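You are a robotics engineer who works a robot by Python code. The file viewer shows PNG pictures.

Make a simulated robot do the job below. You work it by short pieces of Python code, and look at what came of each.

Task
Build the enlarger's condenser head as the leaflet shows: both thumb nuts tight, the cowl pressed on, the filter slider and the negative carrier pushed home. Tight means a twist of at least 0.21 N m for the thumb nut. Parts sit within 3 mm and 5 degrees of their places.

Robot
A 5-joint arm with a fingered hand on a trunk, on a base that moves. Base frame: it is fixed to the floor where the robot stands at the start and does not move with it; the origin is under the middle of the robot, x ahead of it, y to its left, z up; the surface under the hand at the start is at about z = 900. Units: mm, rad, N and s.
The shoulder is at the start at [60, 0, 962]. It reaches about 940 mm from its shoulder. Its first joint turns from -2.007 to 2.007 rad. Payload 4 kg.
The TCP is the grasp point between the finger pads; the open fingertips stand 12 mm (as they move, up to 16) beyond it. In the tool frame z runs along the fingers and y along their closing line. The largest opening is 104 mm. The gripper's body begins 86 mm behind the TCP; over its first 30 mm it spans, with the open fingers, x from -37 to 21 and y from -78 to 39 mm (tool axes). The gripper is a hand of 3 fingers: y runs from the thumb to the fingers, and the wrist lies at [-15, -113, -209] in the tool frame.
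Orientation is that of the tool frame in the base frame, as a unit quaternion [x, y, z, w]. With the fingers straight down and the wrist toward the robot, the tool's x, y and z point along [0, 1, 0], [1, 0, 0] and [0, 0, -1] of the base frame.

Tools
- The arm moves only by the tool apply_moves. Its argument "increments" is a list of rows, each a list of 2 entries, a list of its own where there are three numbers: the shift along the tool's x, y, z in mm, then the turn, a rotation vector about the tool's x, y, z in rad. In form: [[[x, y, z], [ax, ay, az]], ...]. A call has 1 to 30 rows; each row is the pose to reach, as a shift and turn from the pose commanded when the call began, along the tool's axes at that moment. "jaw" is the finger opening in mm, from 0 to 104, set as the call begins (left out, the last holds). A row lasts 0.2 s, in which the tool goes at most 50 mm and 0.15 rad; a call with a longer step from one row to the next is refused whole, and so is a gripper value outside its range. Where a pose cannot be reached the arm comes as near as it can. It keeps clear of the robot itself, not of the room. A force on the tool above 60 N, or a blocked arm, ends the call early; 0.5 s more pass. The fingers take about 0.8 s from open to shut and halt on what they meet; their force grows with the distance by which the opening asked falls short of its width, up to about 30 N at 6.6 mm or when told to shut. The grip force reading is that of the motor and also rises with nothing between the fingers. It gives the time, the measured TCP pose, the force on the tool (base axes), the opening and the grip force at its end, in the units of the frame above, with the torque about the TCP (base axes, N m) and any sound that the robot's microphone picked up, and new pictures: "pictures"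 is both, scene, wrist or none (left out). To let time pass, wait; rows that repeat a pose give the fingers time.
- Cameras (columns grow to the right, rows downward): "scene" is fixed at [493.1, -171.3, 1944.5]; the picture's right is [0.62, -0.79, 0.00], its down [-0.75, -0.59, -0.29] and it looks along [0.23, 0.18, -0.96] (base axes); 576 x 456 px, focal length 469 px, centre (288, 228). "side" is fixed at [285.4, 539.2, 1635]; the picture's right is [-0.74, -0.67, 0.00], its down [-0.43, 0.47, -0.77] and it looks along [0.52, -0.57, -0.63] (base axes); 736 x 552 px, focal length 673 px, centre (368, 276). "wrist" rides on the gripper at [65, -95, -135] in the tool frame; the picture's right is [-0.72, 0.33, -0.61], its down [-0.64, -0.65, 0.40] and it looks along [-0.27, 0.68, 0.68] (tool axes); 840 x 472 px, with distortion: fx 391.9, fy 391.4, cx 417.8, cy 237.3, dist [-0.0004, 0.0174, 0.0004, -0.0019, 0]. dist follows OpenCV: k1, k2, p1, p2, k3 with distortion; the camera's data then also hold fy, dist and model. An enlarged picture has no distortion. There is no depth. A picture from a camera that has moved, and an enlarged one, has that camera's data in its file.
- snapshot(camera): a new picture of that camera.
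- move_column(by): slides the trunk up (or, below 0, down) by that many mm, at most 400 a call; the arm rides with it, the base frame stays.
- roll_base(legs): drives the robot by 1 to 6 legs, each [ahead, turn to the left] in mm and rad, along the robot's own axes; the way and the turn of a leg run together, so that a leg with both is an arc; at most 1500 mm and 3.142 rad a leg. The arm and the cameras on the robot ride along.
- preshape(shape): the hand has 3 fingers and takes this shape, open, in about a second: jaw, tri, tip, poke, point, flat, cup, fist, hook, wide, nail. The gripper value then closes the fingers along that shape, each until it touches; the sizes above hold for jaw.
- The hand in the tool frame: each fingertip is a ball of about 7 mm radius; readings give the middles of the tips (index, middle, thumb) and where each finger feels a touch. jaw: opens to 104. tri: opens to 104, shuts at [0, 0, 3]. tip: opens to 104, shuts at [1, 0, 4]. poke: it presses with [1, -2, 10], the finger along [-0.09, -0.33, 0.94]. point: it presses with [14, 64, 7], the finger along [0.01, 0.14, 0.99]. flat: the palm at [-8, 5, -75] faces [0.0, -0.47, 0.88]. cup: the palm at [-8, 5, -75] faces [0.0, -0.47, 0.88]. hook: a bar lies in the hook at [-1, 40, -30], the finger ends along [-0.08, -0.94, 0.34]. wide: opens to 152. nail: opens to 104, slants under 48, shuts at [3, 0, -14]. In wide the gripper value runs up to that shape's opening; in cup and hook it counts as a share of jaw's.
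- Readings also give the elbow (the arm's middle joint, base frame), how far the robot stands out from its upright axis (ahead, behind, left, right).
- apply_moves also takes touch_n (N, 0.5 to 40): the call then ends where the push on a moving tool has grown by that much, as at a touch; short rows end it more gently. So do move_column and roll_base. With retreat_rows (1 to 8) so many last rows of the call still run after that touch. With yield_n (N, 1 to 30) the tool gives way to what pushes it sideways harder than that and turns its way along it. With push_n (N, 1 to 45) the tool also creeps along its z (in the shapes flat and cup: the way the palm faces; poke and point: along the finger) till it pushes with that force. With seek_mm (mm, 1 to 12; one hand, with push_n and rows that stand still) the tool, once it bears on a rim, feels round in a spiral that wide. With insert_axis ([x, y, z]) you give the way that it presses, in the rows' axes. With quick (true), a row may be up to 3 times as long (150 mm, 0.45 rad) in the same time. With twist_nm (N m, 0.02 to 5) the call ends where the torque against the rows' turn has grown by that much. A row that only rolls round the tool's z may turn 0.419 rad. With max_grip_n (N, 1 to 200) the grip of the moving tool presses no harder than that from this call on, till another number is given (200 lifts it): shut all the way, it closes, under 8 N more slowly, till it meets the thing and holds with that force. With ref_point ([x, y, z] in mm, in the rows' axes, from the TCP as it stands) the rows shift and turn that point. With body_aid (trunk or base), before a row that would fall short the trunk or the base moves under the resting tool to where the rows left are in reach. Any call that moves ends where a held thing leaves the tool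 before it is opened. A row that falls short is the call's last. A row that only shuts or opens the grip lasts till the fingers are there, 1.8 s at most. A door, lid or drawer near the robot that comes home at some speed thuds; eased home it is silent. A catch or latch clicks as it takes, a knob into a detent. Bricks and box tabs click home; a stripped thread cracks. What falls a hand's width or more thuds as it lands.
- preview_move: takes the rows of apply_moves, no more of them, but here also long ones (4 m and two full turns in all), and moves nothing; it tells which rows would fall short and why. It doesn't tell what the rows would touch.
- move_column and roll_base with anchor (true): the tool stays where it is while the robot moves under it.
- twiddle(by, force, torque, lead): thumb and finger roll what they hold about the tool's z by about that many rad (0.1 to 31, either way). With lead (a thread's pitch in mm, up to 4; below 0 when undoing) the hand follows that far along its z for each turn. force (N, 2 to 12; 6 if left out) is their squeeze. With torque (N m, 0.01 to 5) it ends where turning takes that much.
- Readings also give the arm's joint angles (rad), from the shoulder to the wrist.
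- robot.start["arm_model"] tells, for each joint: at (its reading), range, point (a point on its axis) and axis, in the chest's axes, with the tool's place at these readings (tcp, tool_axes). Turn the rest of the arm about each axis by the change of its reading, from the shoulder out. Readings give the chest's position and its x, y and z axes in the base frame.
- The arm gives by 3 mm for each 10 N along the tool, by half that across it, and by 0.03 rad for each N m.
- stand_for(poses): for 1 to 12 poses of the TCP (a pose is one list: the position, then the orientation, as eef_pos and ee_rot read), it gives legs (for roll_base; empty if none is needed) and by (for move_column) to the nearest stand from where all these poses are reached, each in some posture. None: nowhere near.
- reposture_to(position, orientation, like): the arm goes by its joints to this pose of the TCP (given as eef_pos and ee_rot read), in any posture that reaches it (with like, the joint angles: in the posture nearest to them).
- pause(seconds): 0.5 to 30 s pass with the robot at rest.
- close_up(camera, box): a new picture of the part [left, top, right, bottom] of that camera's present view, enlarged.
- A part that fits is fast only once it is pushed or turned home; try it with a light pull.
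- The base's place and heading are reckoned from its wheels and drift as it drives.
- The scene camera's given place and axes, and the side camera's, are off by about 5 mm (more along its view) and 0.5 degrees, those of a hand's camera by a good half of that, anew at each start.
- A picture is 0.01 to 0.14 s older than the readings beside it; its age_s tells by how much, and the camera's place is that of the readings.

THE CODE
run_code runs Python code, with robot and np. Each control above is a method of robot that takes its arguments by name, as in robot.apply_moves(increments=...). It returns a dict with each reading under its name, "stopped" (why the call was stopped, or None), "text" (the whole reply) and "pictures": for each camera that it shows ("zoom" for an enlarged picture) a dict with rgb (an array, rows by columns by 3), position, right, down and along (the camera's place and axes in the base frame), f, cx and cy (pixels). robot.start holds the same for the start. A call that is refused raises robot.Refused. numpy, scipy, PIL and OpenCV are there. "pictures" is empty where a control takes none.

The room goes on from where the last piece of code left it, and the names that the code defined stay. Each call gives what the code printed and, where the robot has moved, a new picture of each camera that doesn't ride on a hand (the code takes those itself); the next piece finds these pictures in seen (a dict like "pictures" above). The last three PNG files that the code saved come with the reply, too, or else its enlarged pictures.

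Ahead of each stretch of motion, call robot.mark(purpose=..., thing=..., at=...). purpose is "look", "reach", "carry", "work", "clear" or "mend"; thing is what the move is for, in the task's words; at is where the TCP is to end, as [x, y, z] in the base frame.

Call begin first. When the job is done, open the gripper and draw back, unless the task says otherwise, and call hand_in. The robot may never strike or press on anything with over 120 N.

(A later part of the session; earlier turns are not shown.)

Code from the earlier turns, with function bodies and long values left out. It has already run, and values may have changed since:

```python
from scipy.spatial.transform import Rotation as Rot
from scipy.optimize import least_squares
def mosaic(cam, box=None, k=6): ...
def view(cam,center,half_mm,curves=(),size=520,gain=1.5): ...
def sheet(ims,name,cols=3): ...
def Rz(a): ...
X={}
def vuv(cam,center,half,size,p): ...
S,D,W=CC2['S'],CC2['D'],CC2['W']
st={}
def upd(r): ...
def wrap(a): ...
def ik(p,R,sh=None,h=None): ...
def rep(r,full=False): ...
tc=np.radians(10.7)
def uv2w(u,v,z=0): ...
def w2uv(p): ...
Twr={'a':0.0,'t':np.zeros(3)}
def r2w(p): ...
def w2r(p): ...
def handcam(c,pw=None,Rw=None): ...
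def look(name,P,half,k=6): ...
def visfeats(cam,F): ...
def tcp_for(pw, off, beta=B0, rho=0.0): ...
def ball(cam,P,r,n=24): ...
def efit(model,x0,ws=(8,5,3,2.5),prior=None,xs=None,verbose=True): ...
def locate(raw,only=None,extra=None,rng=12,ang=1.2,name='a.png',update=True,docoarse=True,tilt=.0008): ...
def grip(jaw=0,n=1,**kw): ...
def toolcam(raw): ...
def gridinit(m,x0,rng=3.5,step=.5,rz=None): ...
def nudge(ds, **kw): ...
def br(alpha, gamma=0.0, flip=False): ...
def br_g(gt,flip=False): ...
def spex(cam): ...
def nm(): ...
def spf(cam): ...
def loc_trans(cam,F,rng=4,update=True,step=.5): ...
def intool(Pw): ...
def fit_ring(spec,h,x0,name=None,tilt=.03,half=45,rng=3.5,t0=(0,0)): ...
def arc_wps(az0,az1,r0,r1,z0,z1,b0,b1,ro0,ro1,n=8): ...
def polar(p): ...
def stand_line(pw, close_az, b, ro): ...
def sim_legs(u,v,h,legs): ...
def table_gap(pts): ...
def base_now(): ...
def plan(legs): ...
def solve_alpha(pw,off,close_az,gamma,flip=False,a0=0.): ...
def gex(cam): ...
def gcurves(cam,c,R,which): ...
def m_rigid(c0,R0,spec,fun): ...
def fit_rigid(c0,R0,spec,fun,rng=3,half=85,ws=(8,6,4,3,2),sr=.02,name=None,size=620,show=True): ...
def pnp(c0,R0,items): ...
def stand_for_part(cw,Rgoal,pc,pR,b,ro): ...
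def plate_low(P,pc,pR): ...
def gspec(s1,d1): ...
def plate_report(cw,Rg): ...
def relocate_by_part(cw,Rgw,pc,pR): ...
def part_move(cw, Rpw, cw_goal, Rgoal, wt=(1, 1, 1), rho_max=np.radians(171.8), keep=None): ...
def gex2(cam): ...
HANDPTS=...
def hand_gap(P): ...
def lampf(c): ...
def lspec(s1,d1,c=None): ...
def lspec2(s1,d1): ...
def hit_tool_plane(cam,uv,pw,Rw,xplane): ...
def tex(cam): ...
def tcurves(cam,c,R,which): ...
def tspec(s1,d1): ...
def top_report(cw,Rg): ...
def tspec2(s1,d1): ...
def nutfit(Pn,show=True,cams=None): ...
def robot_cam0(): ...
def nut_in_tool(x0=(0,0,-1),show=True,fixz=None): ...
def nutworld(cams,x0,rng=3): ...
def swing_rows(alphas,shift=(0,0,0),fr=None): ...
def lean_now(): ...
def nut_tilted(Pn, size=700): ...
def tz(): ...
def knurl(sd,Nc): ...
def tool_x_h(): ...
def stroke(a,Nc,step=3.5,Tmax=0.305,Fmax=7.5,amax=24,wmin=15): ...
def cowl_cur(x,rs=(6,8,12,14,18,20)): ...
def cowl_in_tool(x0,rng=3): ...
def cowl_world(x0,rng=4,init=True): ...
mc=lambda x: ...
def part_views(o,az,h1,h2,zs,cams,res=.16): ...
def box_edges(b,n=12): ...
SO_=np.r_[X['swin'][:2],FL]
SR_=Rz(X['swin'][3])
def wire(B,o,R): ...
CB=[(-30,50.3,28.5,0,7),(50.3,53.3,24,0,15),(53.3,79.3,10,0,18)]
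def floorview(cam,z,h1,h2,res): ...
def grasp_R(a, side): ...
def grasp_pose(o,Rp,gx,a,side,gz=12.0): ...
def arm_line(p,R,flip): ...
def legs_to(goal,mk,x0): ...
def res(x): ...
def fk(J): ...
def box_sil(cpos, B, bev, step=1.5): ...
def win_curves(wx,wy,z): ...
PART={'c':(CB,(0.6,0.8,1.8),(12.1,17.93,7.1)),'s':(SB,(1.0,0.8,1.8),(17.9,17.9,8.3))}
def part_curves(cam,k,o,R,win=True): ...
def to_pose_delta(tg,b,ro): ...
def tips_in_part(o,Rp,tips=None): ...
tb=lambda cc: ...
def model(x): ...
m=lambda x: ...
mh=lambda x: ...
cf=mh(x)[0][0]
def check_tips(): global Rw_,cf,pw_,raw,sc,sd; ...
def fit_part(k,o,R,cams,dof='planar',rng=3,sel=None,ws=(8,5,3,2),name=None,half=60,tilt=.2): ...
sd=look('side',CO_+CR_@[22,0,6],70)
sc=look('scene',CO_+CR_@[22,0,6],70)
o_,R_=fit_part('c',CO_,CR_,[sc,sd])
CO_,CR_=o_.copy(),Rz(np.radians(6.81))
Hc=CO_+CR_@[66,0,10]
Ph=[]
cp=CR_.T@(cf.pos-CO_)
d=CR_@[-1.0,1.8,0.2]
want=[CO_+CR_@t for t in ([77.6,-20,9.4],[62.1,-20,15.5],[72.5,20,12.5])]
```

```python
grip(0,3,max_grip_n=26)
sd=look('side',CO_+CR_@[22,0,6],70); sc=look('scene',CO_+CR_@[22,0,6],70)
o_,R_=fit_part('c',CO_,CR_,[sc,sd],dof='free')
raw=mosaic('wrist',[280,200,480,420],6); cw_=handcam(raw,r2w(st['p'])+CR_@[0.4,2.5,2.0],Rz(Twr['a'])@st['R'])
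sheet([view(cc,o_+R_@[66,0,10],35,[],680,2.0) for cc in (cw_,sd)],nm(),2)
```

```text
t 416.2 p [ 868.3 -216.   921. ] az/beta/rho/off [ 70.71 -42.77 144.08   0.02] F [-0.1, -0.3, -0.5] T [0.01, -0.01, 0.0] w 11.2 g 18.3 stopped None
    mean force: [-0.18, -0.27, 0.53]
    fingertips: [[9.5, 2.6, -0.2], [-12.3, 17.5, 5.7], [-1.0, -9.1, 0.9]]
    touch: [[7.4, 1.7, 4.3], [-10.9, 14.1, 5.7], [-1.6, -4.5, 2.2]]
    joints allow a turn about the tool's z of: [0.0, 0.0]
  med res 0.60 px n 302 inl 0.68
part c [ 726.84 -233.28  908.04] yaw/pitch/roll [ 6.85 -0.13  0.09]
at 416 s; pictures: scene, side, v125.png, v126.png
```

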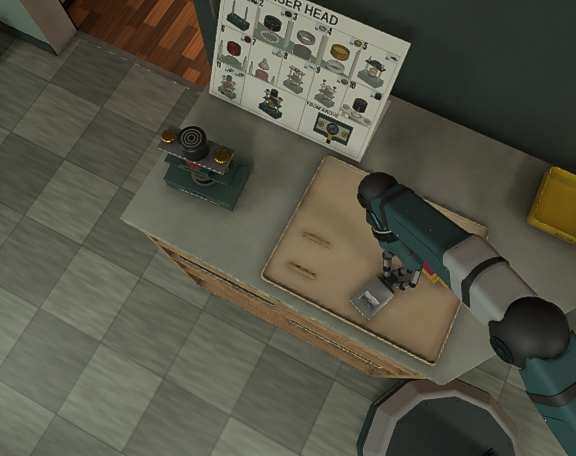

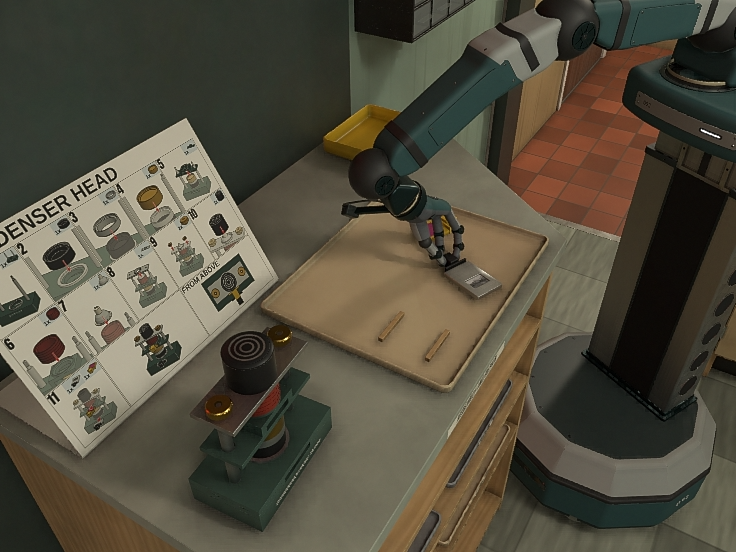

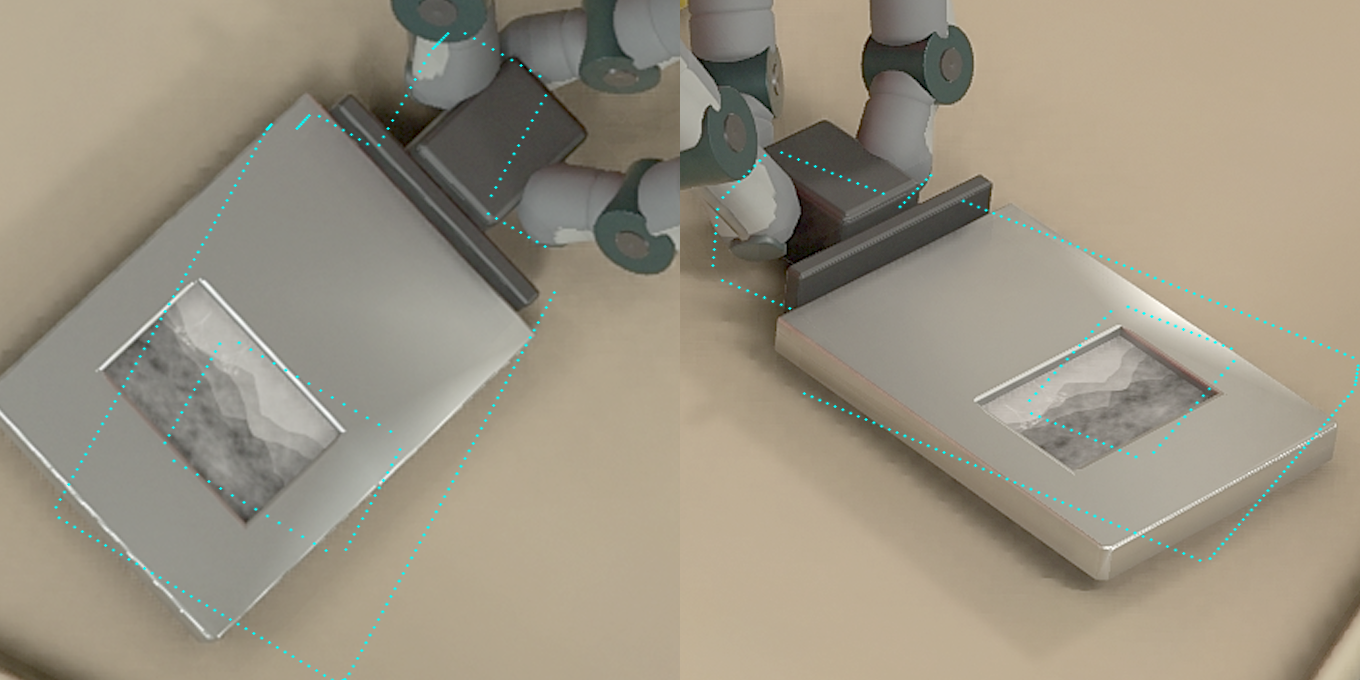

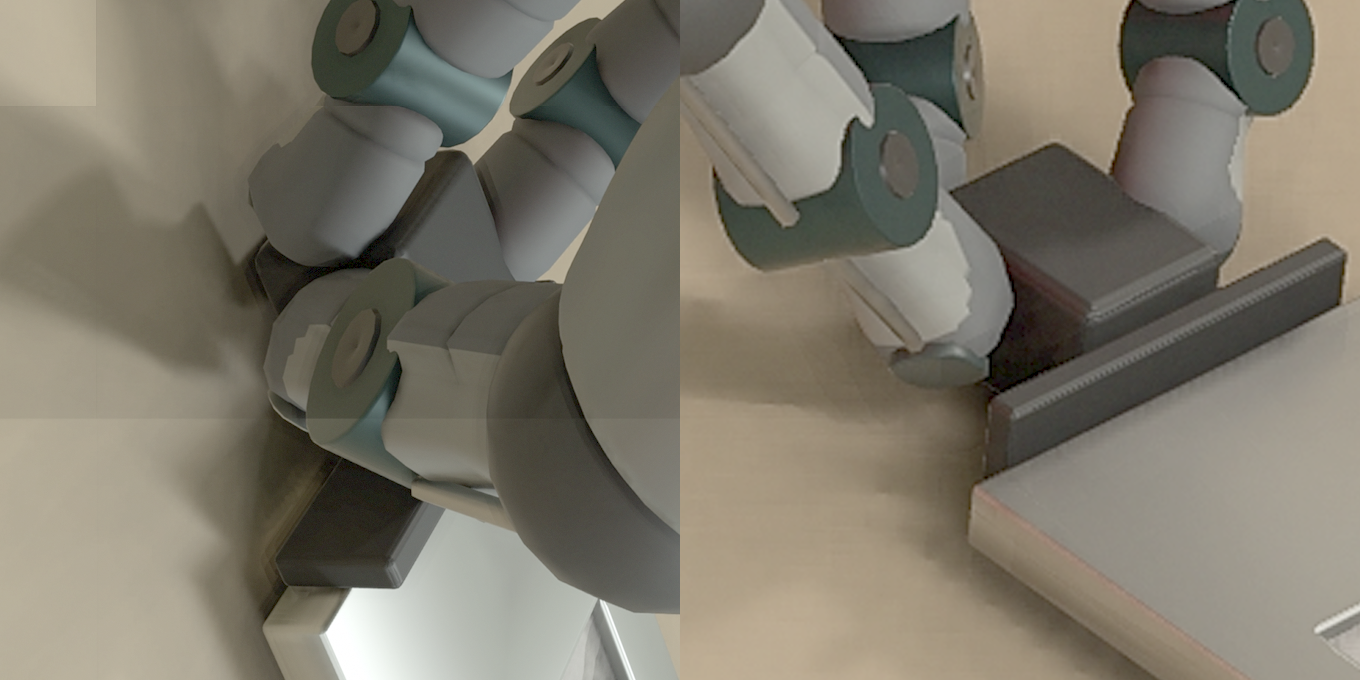

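```python
robot.mark(purpose='mend',thing='negative carrier',at=(st['p']+[10,0,110]).round(1).tolist())
e=CR_[:,0]
nudge([e*2.5,e*5+[0,0,1],e*7+[0,0,8],e*9+[0,0,28],e*10+[0,0,60],e*10+[0,0,90],e*10+[0,0,105]],jaw=32)
sd=look('side',CO_+CR_@[22,0,6],80); sc=look('scene',CO_+CR_@[22,0,6],80)
best=[]
sheet([view(cc,CO_+CR_@[22,0,6],70,[],680,2) for cc in (sc,sd)],nm(),2)
import glob; print(sorted(glob.glob('*.png'))[:3],len(glob.glob('v*.png')),X['gcol'],X['green'])
```

```text
t 418.1 p [ 877.1 -213.6 1026.1] az/beta/rho/off [ 69.85 -42.51 143.76   0.05] F [0.3, -1.2, 0.2] T [0.0, -0.01, -0.02] w 33.6 g 0.0 stopped None
    fingertips: [[5.9, 22.9, 4.3], [-11.6, 23.0, 4.5], [-1.3, -23.8, 3.1]]
    joints allow a turn about the tool's z of: [0.0, 0.0]
['a.png', 'b.png', 'c.png'] 128 [ 896.75 -145.76  946.63   28.75] [ 898.26 -145.48  921.91    0.35  148.75   58.06   59.82    7.82]
at 418 s; pictures: scene, side, v127.png
```

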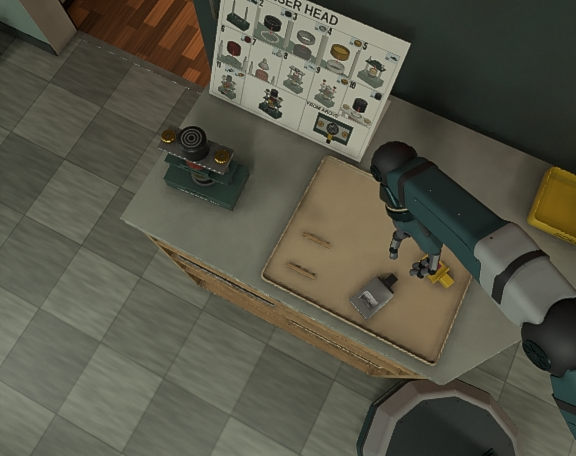

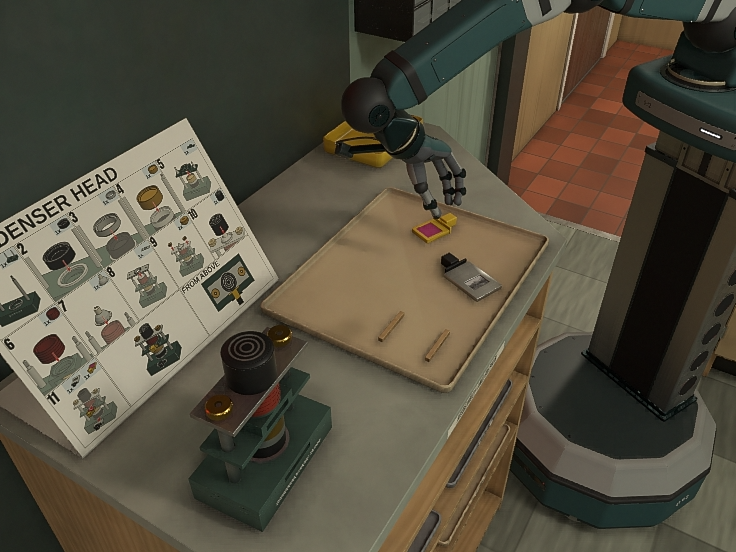

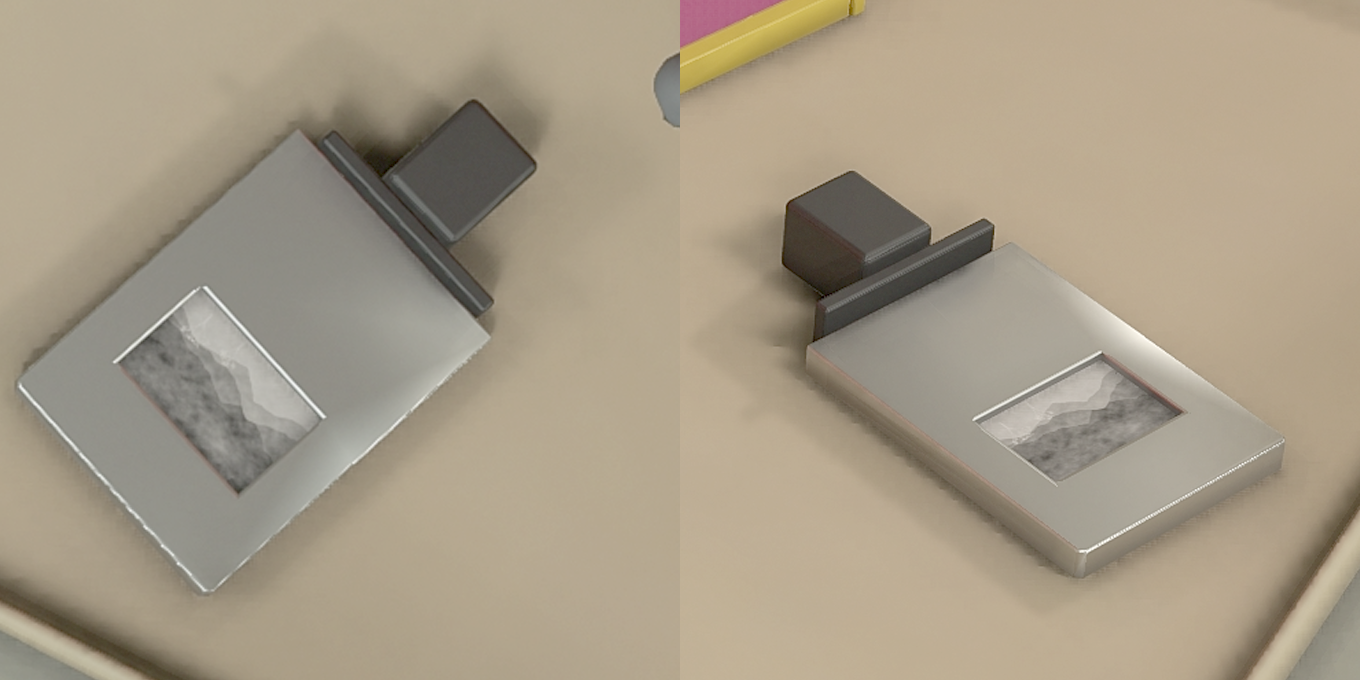

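```python
Ctr_=CO_+CR_@[22,0,6]
a_=sc.hit(vuv(sc,Ctr_,70,680,(220,390)),918.1) if hasattr(sc,'hit') else None
def hitz(cam,uv,z): d=cam.ray(uv); return cam.pos+d*(z-cam.pos[2])/d[2]
a_=hitz(sc,vuv(sc,Ctr_,70,680,(220,390)),918.1); b_=hitz(sc,vuv(sc,Ctr_,70,680,(462,168)),929)
CO_,CR_=fit_part('c',np.r_[a_[:2],911.0],Rz(np.arctan2(*(b_-a_)[[1,0]])),[sc,sd]); CR_=Rz(np.arctan2(CR_[1,0],CR_[0,0])); CO_[2]=911.0
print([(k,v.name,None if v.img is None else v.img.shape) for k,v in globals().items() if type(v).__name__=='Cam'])
G0=np.r_[X['gcol'][:2],940]
sheet([view(cc,G0,50,[],680,2.2) for cc in (S,D) if cc.img is not None],nm(),2)
```

```text
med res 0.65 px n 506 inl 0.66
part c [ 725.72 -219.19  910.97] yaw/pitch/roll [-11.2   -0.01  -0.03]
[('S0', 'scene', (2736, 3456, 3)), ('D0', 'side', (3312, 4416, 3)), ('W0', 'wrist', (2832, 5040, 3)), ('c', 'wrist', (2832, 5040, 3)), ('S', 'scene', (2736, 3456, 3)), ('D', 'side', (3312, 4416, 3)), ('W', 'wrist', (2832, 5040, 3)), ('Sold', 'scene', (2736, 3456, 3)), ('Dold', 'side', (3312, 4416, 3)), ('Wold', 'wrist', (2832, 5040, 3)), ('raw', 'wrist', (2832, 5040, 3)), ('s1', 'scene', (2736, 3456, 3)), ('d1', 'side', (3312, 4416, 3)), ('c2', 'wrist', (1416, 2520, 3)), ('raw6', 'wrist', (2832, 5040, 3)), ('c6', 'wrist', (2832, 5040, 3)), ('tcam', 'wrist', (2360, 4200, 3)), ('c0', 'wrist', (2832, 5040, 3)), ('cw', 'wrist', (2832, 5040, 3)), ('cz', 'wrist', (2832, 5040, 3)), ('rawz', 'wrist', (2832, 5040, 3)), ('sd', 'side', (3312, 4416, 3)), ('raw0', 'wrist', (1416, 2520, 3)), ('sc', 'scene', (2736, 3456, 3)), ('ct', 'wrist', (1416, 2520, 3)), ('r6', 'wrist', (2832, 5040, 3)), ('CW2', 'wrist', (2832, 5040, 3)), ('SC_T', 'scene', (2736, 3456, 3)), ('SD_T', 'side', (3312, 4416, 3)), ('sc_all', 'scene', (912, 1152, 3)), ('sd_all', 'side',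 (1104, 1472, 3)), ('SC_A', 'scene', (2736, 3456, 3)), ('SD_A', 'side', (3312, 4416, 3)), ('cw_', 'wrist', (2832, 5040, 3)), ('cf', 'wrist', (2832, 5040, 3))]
at 418 s; pictures: v128.png, v129.png
```

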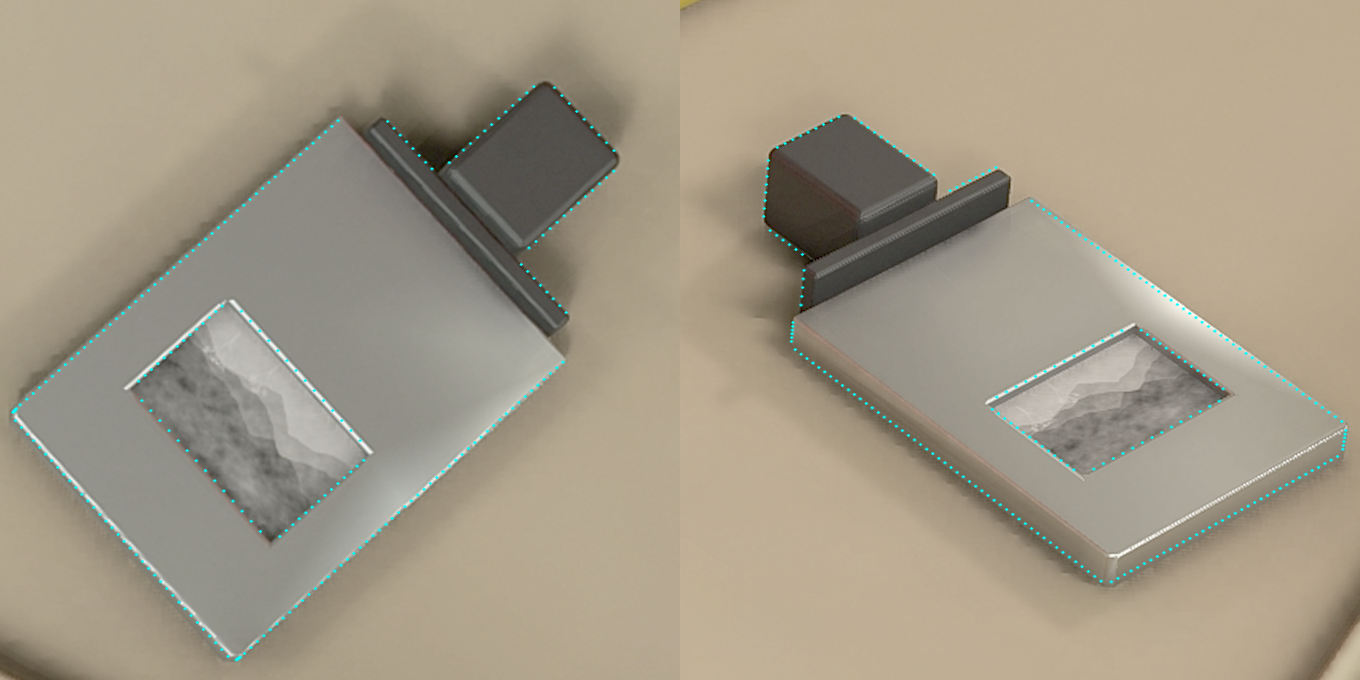

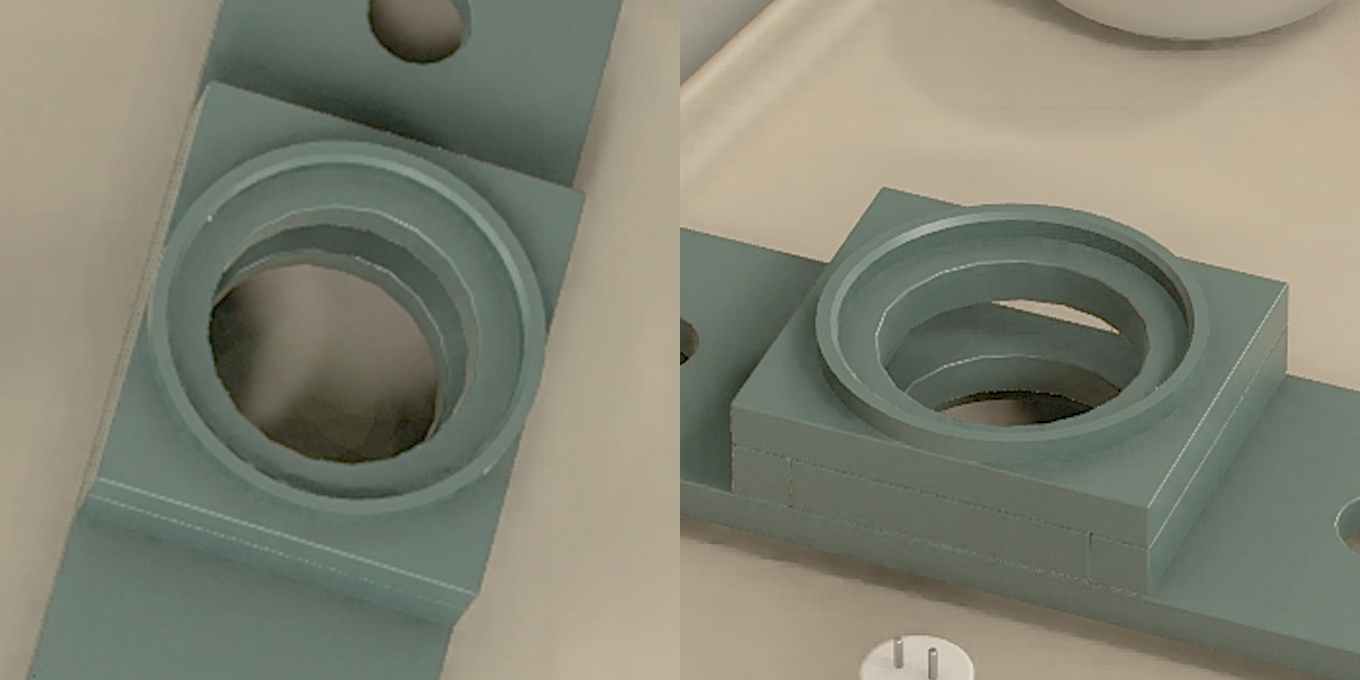

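```python
def J_R(g,a=0.):
    g=np.radians(g); z=np.array([-np.sin(g),0,-np.cos(g)]); y=np.array([-np.cos(g),0,np.sin(g)]); R=np.stack([np.cross(y,z),y,z],1)
    return R@Rot.from_rotvec([0,np.radians(a),0]).as_matrix()
FJ=np.array([-1.0,19.0,4.1])   # between the two fingertip centres when gripping 29 mm
def J_pose(k,o,Rp,g=7,a=0,dz=0):
    B=PART[k][0]; R=Rp@J_R(g,a); return o+Rp@[B[1][0]-5,0,B[0][4]+8.7+dz]-R@FJ,R
pS,RS=J_pose('s',SO_,SR_); w,az=arm_line(pS,RS,False); print(w2uv(pS),w2uv(w),np.degrees(az-tc))
wu=w2uv(w)[:2]; dirn=np.array([np.cos(az-tc),np.sin(az-tc)]); nrm=np.array([-dirn[1],dirn[0]])
from scipy.optimize import minimize
def evalp(x):
    pts=sim_legs(*base_now(),[[x[0],x[1]],[x[2],x[3]]]); e=pts[-1]; sh=e[:2]+60*np.array([np.cos(e[2]),np.sin(e[2])])
    return pts,e,sh,(sh-wu)@nrm,-(sh-wu)@dirn,np.degrees(wrap(az-tc-e[2]))
def resid(x):
    pts,e,sh,lat,t,j1=evalp(x); g=table_gap(pts[::2])
    return [lat,max(0,32-g)*2,max(0,j1-103)*5,(t-440)*.05,x[0]*.03,x[2]*.03,(x[1]+x[3]+1.7)*3]
s=least_squares(resid,[-40,-1.0,230,-.7],diff_step=.02,x_scale=[50,.3,50,.3]); x=s.x; L=[[round(float(x[0]),1),round(float(x[1]),4)],[round(float(x[2]),1),round(float(x[3]),4)]]
print(L,evalp(x)[2:]); plan(L)
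```

```text
[ 790.23 -480.76  929.75] [ 750.76 -613.45 1123.42] 67.21197818611525
[[-57.6, -1.5373], [168.6, -0.1911]] (array([  585.62, -1006.3 ]), np.float64(0.09053939942156518), np.float64(426.14224280984206), np.float64(103.00208203174462))
end [ 536.99 -971.2 ] -35.8 shoulder [  585.66 -1006.29] gap 32
at 418 s; pictures: none, as the robot has not moved
```

```python
robot.mark(purpose='reach',thing='filter slider',at=w2r(pS).round(1).tolist())
e=sim_legs(*base_now(),L)[-1]; shg=np.r_[uv2w(*(e[:2]+60*np.array([np.cos(e[2]),np.sin(e[2])])))[:2],r2w(st['sh'])[2]]
J1=ik(pS+[0,0,70],RS,shg,e[2]+tc)[0]; J0=ik(st['p'],st['R'])[0]; print(J0,J1)
hv,Rh=fk(J1); P=[fk(J0+(J1-J0)*t) for t in np.linspace(0,1,9)]
print(np.array([np.r_[w2uv(r2w(p)),min(r2w(p+R@h)[2] for h in HANDPTS)] for p,R in P]).round(0))
def repost(J1):
    hv,Rh=fk(J1); like=[J1[0],J1[1],0,J1[2],0,J1[3],J1[4]]
    r=upd(robot.reposture_to(position=hv.round(1).tolist(),orientation=Rot.from_matrix(Rh).as_quat().round(5).tolist(),like=[round(float(v),3) for v in like])); rep(r); print(st['joint angles'],st['chest position'],st['stands out']); return r
try: repost(J1)
except robot.Refused as ex: print('refused',ex)
```

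```text
[0.12 1.15 0.9  1.83 2.51] [-1.8   0.67  2.03 -0.32 -0.  ]
[[ 753. -374. 1030. 1017.]
 [ 635. -299. 1004.  979.]
 [ 500. -260.  986.  953.]
 [ 359. -260.  975.  937.]
 [ 226. -298.  969.  932.]
 [ 109. -369.  968.  933.]
 [  17. -464.  972.  944.]
 [ -48. -575.  982.  965.]
 [ -83. -696. 1000.  984.]]
t 421.9 p [ 141.3 -723.8  997.3] az/beta/rho/off [179.93  43.89   0.02  -0.12] F [0.2, 0.0, -0.1] T [-0.01, -0.02, -0.03] w 33.6 g 0.1 stopped None
    fingertips: [[5.9, 22.9, 4.3], [-11.6, 23.0, 4.5], [-1.3, -23.8, 3.1]]
[-1.796, 0.665, 0.0, 2.032, 0.0, -0.323, -0.002] [690.9, -768.4, 1250.6] [286.0, 286.0, 606.0, 326.0]
at 422 s; pictures: scene, side
```

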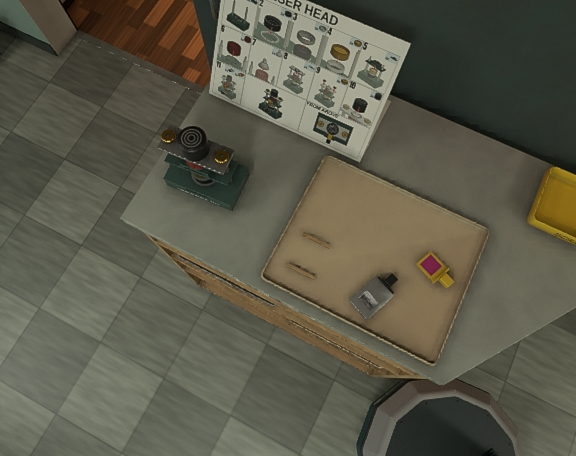

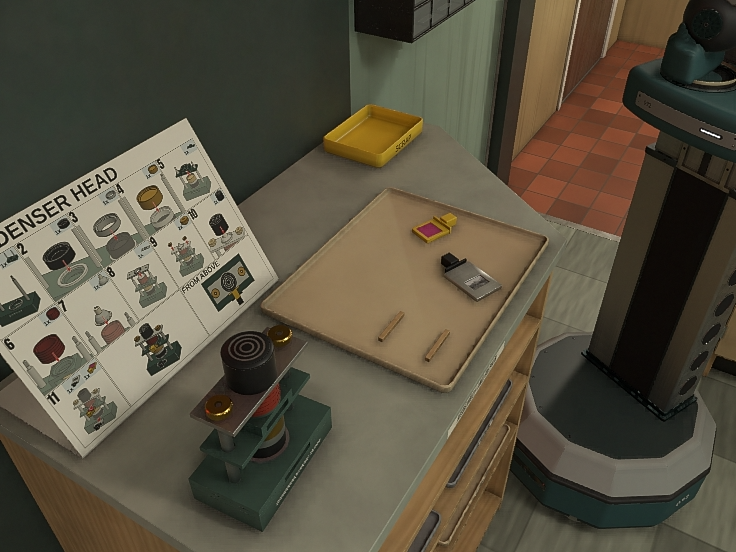

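```python
r=upd(robot.roll_base(legs=L)); rep(r); print(base_now(),np.degrees(base_now()[2]))
raw=mosaic('wrist',None,3)
c=locate(raw,only=set(),extra=lambda c:part_curves(c,'c',CO_,CR_)+part_curves(c,'s',SO_,SR_),rng=18,ang=2.4,name=nm())
print(base_now(),np.degrees(base_now()[2]),'shoulder',w2uv(r2w(st['sh'])))
pw=SO_+SR_@[24.3,0,16.7]; close_az=np.arctan2(RS[1,1],RS[0,1])
al=solve_alpha(pw,FJ,close_az,7); print('alpha',al)
```

```text
t 427.4 p [ 937.  -306.5  995.9] az/beta/rho/off [81.22 43.9  -0.16  0.23] F [0.2, 0.4, 0.3] T [0.0, 0.03, -0.02] w 33.6 g 0.2 stopped None
    fingertips: [[5.9, 22.9, 4.3], [-11.6, 23.0, 4.5], [-1.3, -23.8, 3.1]]
(np.float64(539.4860939417603), np.float64(-970.7863690742935), np.float64(-0.6146891138019708)) -35.219091933489686
  coarse score 5.46 (median 1.97) a 0.90 d -10.0 1.0 2.0
  med res 0.78 px n 382 inl 0.59
  tool in world [ 872.26 -326.39  997.92] minus predicted [ 8.49 -3.01 -1.43] rot world/robot deg [-0.05  0.12 -3.91]
(np.float64(538.7810729466563), np.float64(-970.9372978011108), np.float64(-0.6319942741050348)) -36.210604582652586 shoulder [  587.19 -1006.38  1251.58]
alpha 0.11294892918593018
at 427 s; pictures: scene, side, v130.png
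```

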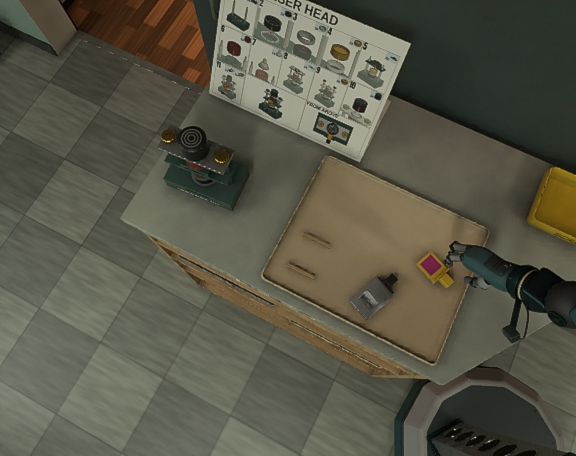

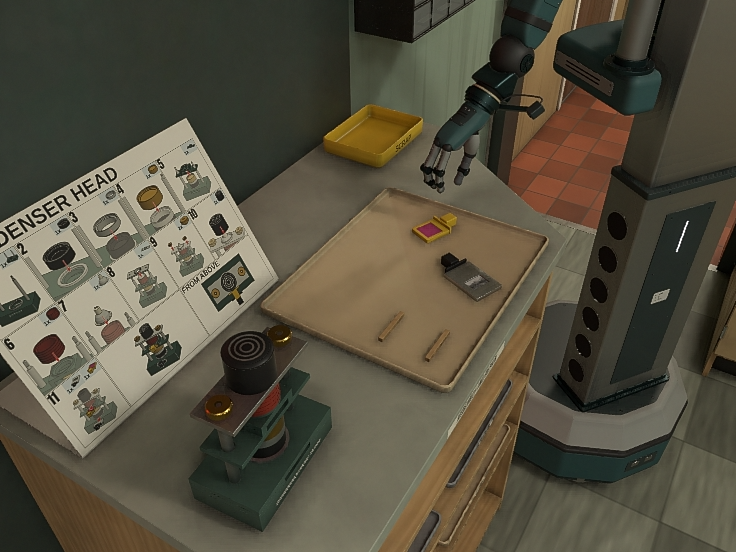

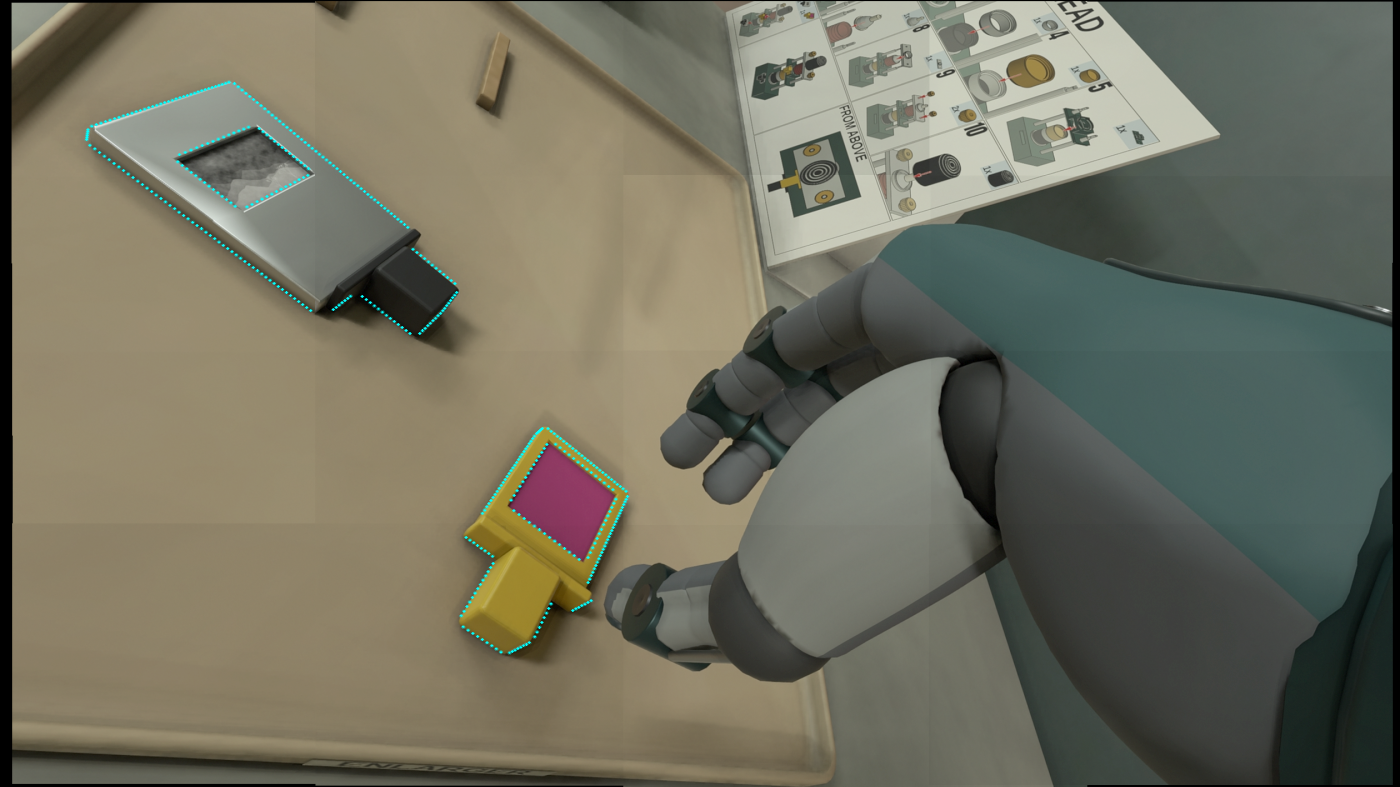

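```python
b,ro=br(0,7)
tg=tcp_for(SO_+SR_@[24.8,0,16.7+4.5],FJ,b,ro); d=to_pose_delta(tg,b,ro); print(d)
nudge([d*[.5,.5,.18,.5,.5],d*[.9,.9,.48,.9,.9],d*[1,1,.76,1,1],d*[1,1,.93,1,1],d,d],touch_n=2.5,jaw=38)
def part_in_tool(k,o,R,sel=None,rng=3,box=[230,170,480,430],tilt=.01,half=50):
    # pose of the part in the tool frame from the wrist picture; o,R: first guess in the tool frame
    ct=toolcam(mosaic('wrist',box,6))
    def sel2(cc,P):
        uv=cc.proj(P@R.T+o)/6; k_=(uv[:,0]>box[0]+3)&(uv[:,0]<box[2]-3)&(uv[:,1]>box[1]+3)&(uv[:,1]<box[3]-3)
        im=cc.img[np.clip((uv[:,1]*6).astype(int),0,cc.img.shape[0]-1),np.clip((uv[:,0]*6).astype(int),0,cc.img.shape[1]-1)]
        return k_&(True if sel is None else sel(cc,P))
    return fit_part(k,o,R,[ct],dof='free',rng=rng,sel=sel2,tilt=tilt,half=half,ws=(12,8,5,3))
Rt_w=Rz(Twr['a'])@st['R']; o_t,R_t=part_in_tool('s',intool(SO_),Rt_w.T@SR_)
print(((np.array(st['fingertips'])-o_t)@R_t).round(1))
Hc=SO_+SR_@[40,0,12]; sd=look('side',Hc,50); sc=look('scene',Hc,50)
tw=[SO_+SR_@t for t in (np.array(st['fingertips'])-o_t)@R_t]
sheet([view(cc,Hc,42,[ball(cc,q,6.3) for q in tw],680,1.7) for cc in (sd,sc)],nm(),2)
```

```text
[ -6.57   0.2  -63.66   0.     0.  ]
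t 430.4 p [ 928.9 -306.9  932.4] az/beta/rho/off [81.87 43.88  0.27  0.11] F [0.0, 0.8, 0.2] T [-0.03, 0.0, -0.02] w 38.6 g 0.0 stopped None
    fingertips: [[6.3, 26.8, 4.1], [-11.2, 26.3, 4.1], [-0.6, -27.5, 2.7]]
    joints allow a turn about the tool's z of: [0.0, 0.0]
  med res 0.64 px n 129 inl 0.64
part s [-1.31 40.59 28.62] yaw/pitch/roll [-90.68   6.   179.64]
[[16.2 -7.9 22.9]
 [16.9  9.6 22.9]
 [70.4 -1.6 18.7]]
at 430 s; pictures: scene, side, v131.png, v132.png
```

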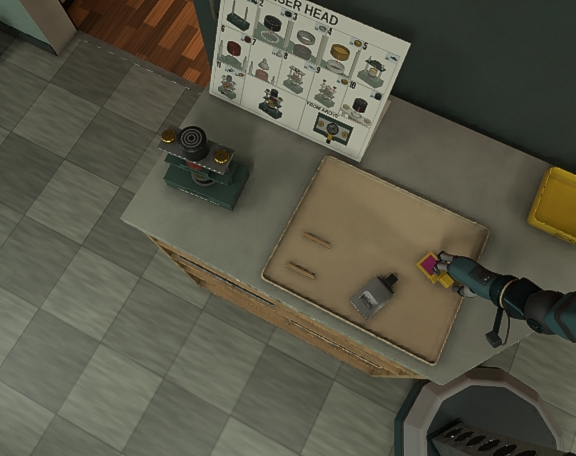

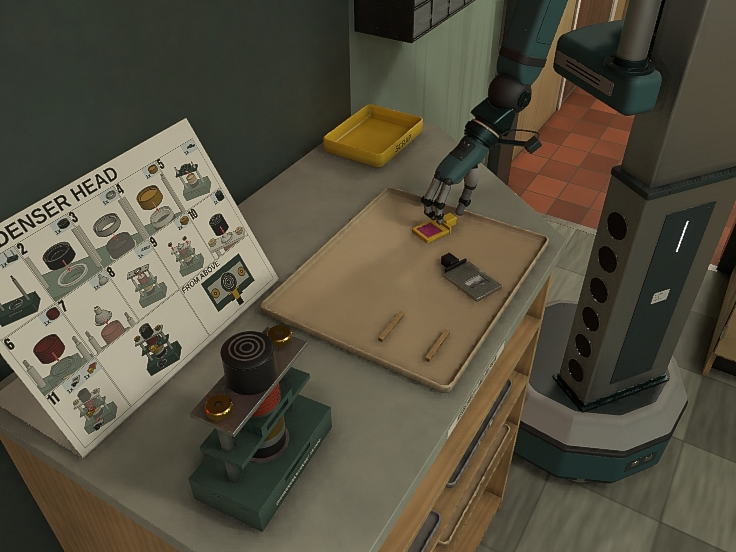

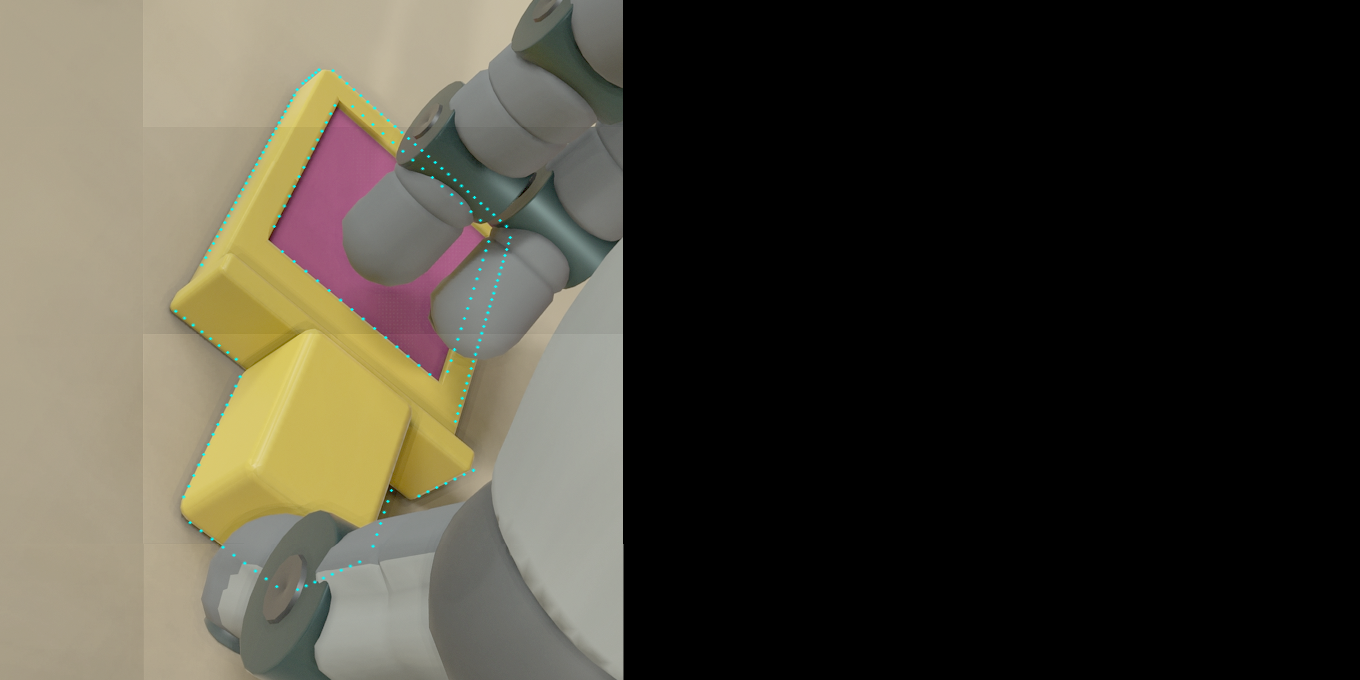

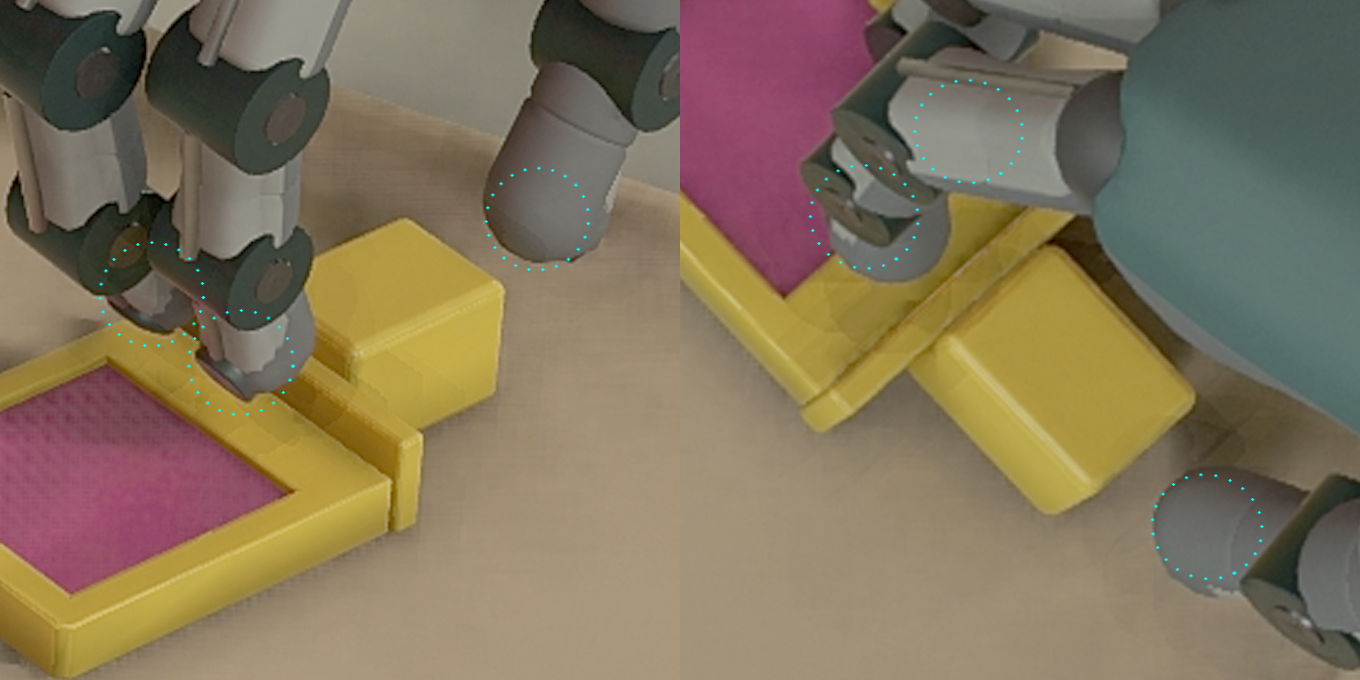

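```python
e=SR_[:,0]*-0.3
nudge([e+[0,0,-z] for z in (2,3.5,4.5,5.5,6.5,7.5,8.5)],touch_n=2.5,jaw=34)
def sel_vis(cc,P): return ((P[:,1]<2)&(P[:,0]<56)&((P[:,0]>-20)|(P[:,1]<-12)))|((P[:,0]>15)&(P[:,0]<33)&(P[:,1]<14))
o_t,R_t=part_in_tool('s',o_t+[0,0.7,-6],R_t,sel=sel_vis); print(((np.array(st['fingertips'])-o_t)@R_t).round(1))
sd=look('side',Hc,50); sc=look('scene',Hc,50)
tw=[SO_+SR_@t for t in (np.array(st['fingertips'])-o_t)@R_t]
sheet([view(cc,Hc,42,[ball(cc,q,6.3) for q in tw],680,1.7) for cc in (sd,sc)],nm(),2)
```

```text
t 432.0 p [ 930.4 -307.   925.2] az/beta/rho/off [81.67 43.88  0.13  0.24] F [0.4, 0.9, 1.7] T [0.03, -0.01, 0.01] w 33.9 g 0.0 stopped None
    fingertips: [[5.4, 24.5, 3.7], [-12.0, 24.1, 3.5], [1.2, -24.9, 2.4]]
    touch: [[5.6, 19.0, 7.6], [-10.5, 19.5, 6.9], -]
    joints allow a turn about the tool's z of: [0.0, 0.0]
  med res 0.20 px n 85 inl 0.87
part s [ 1.03 39.89 17.2 ] yaw/pitch/roll [-89.68   8.43 179.1 ]
[[17.2 -4.5 11. ]
 [17.6 12.9 11.5]
 [66.3  0.1  5.1]]
at 432 s; pictures: scene, side, v133.png, v134.png
```

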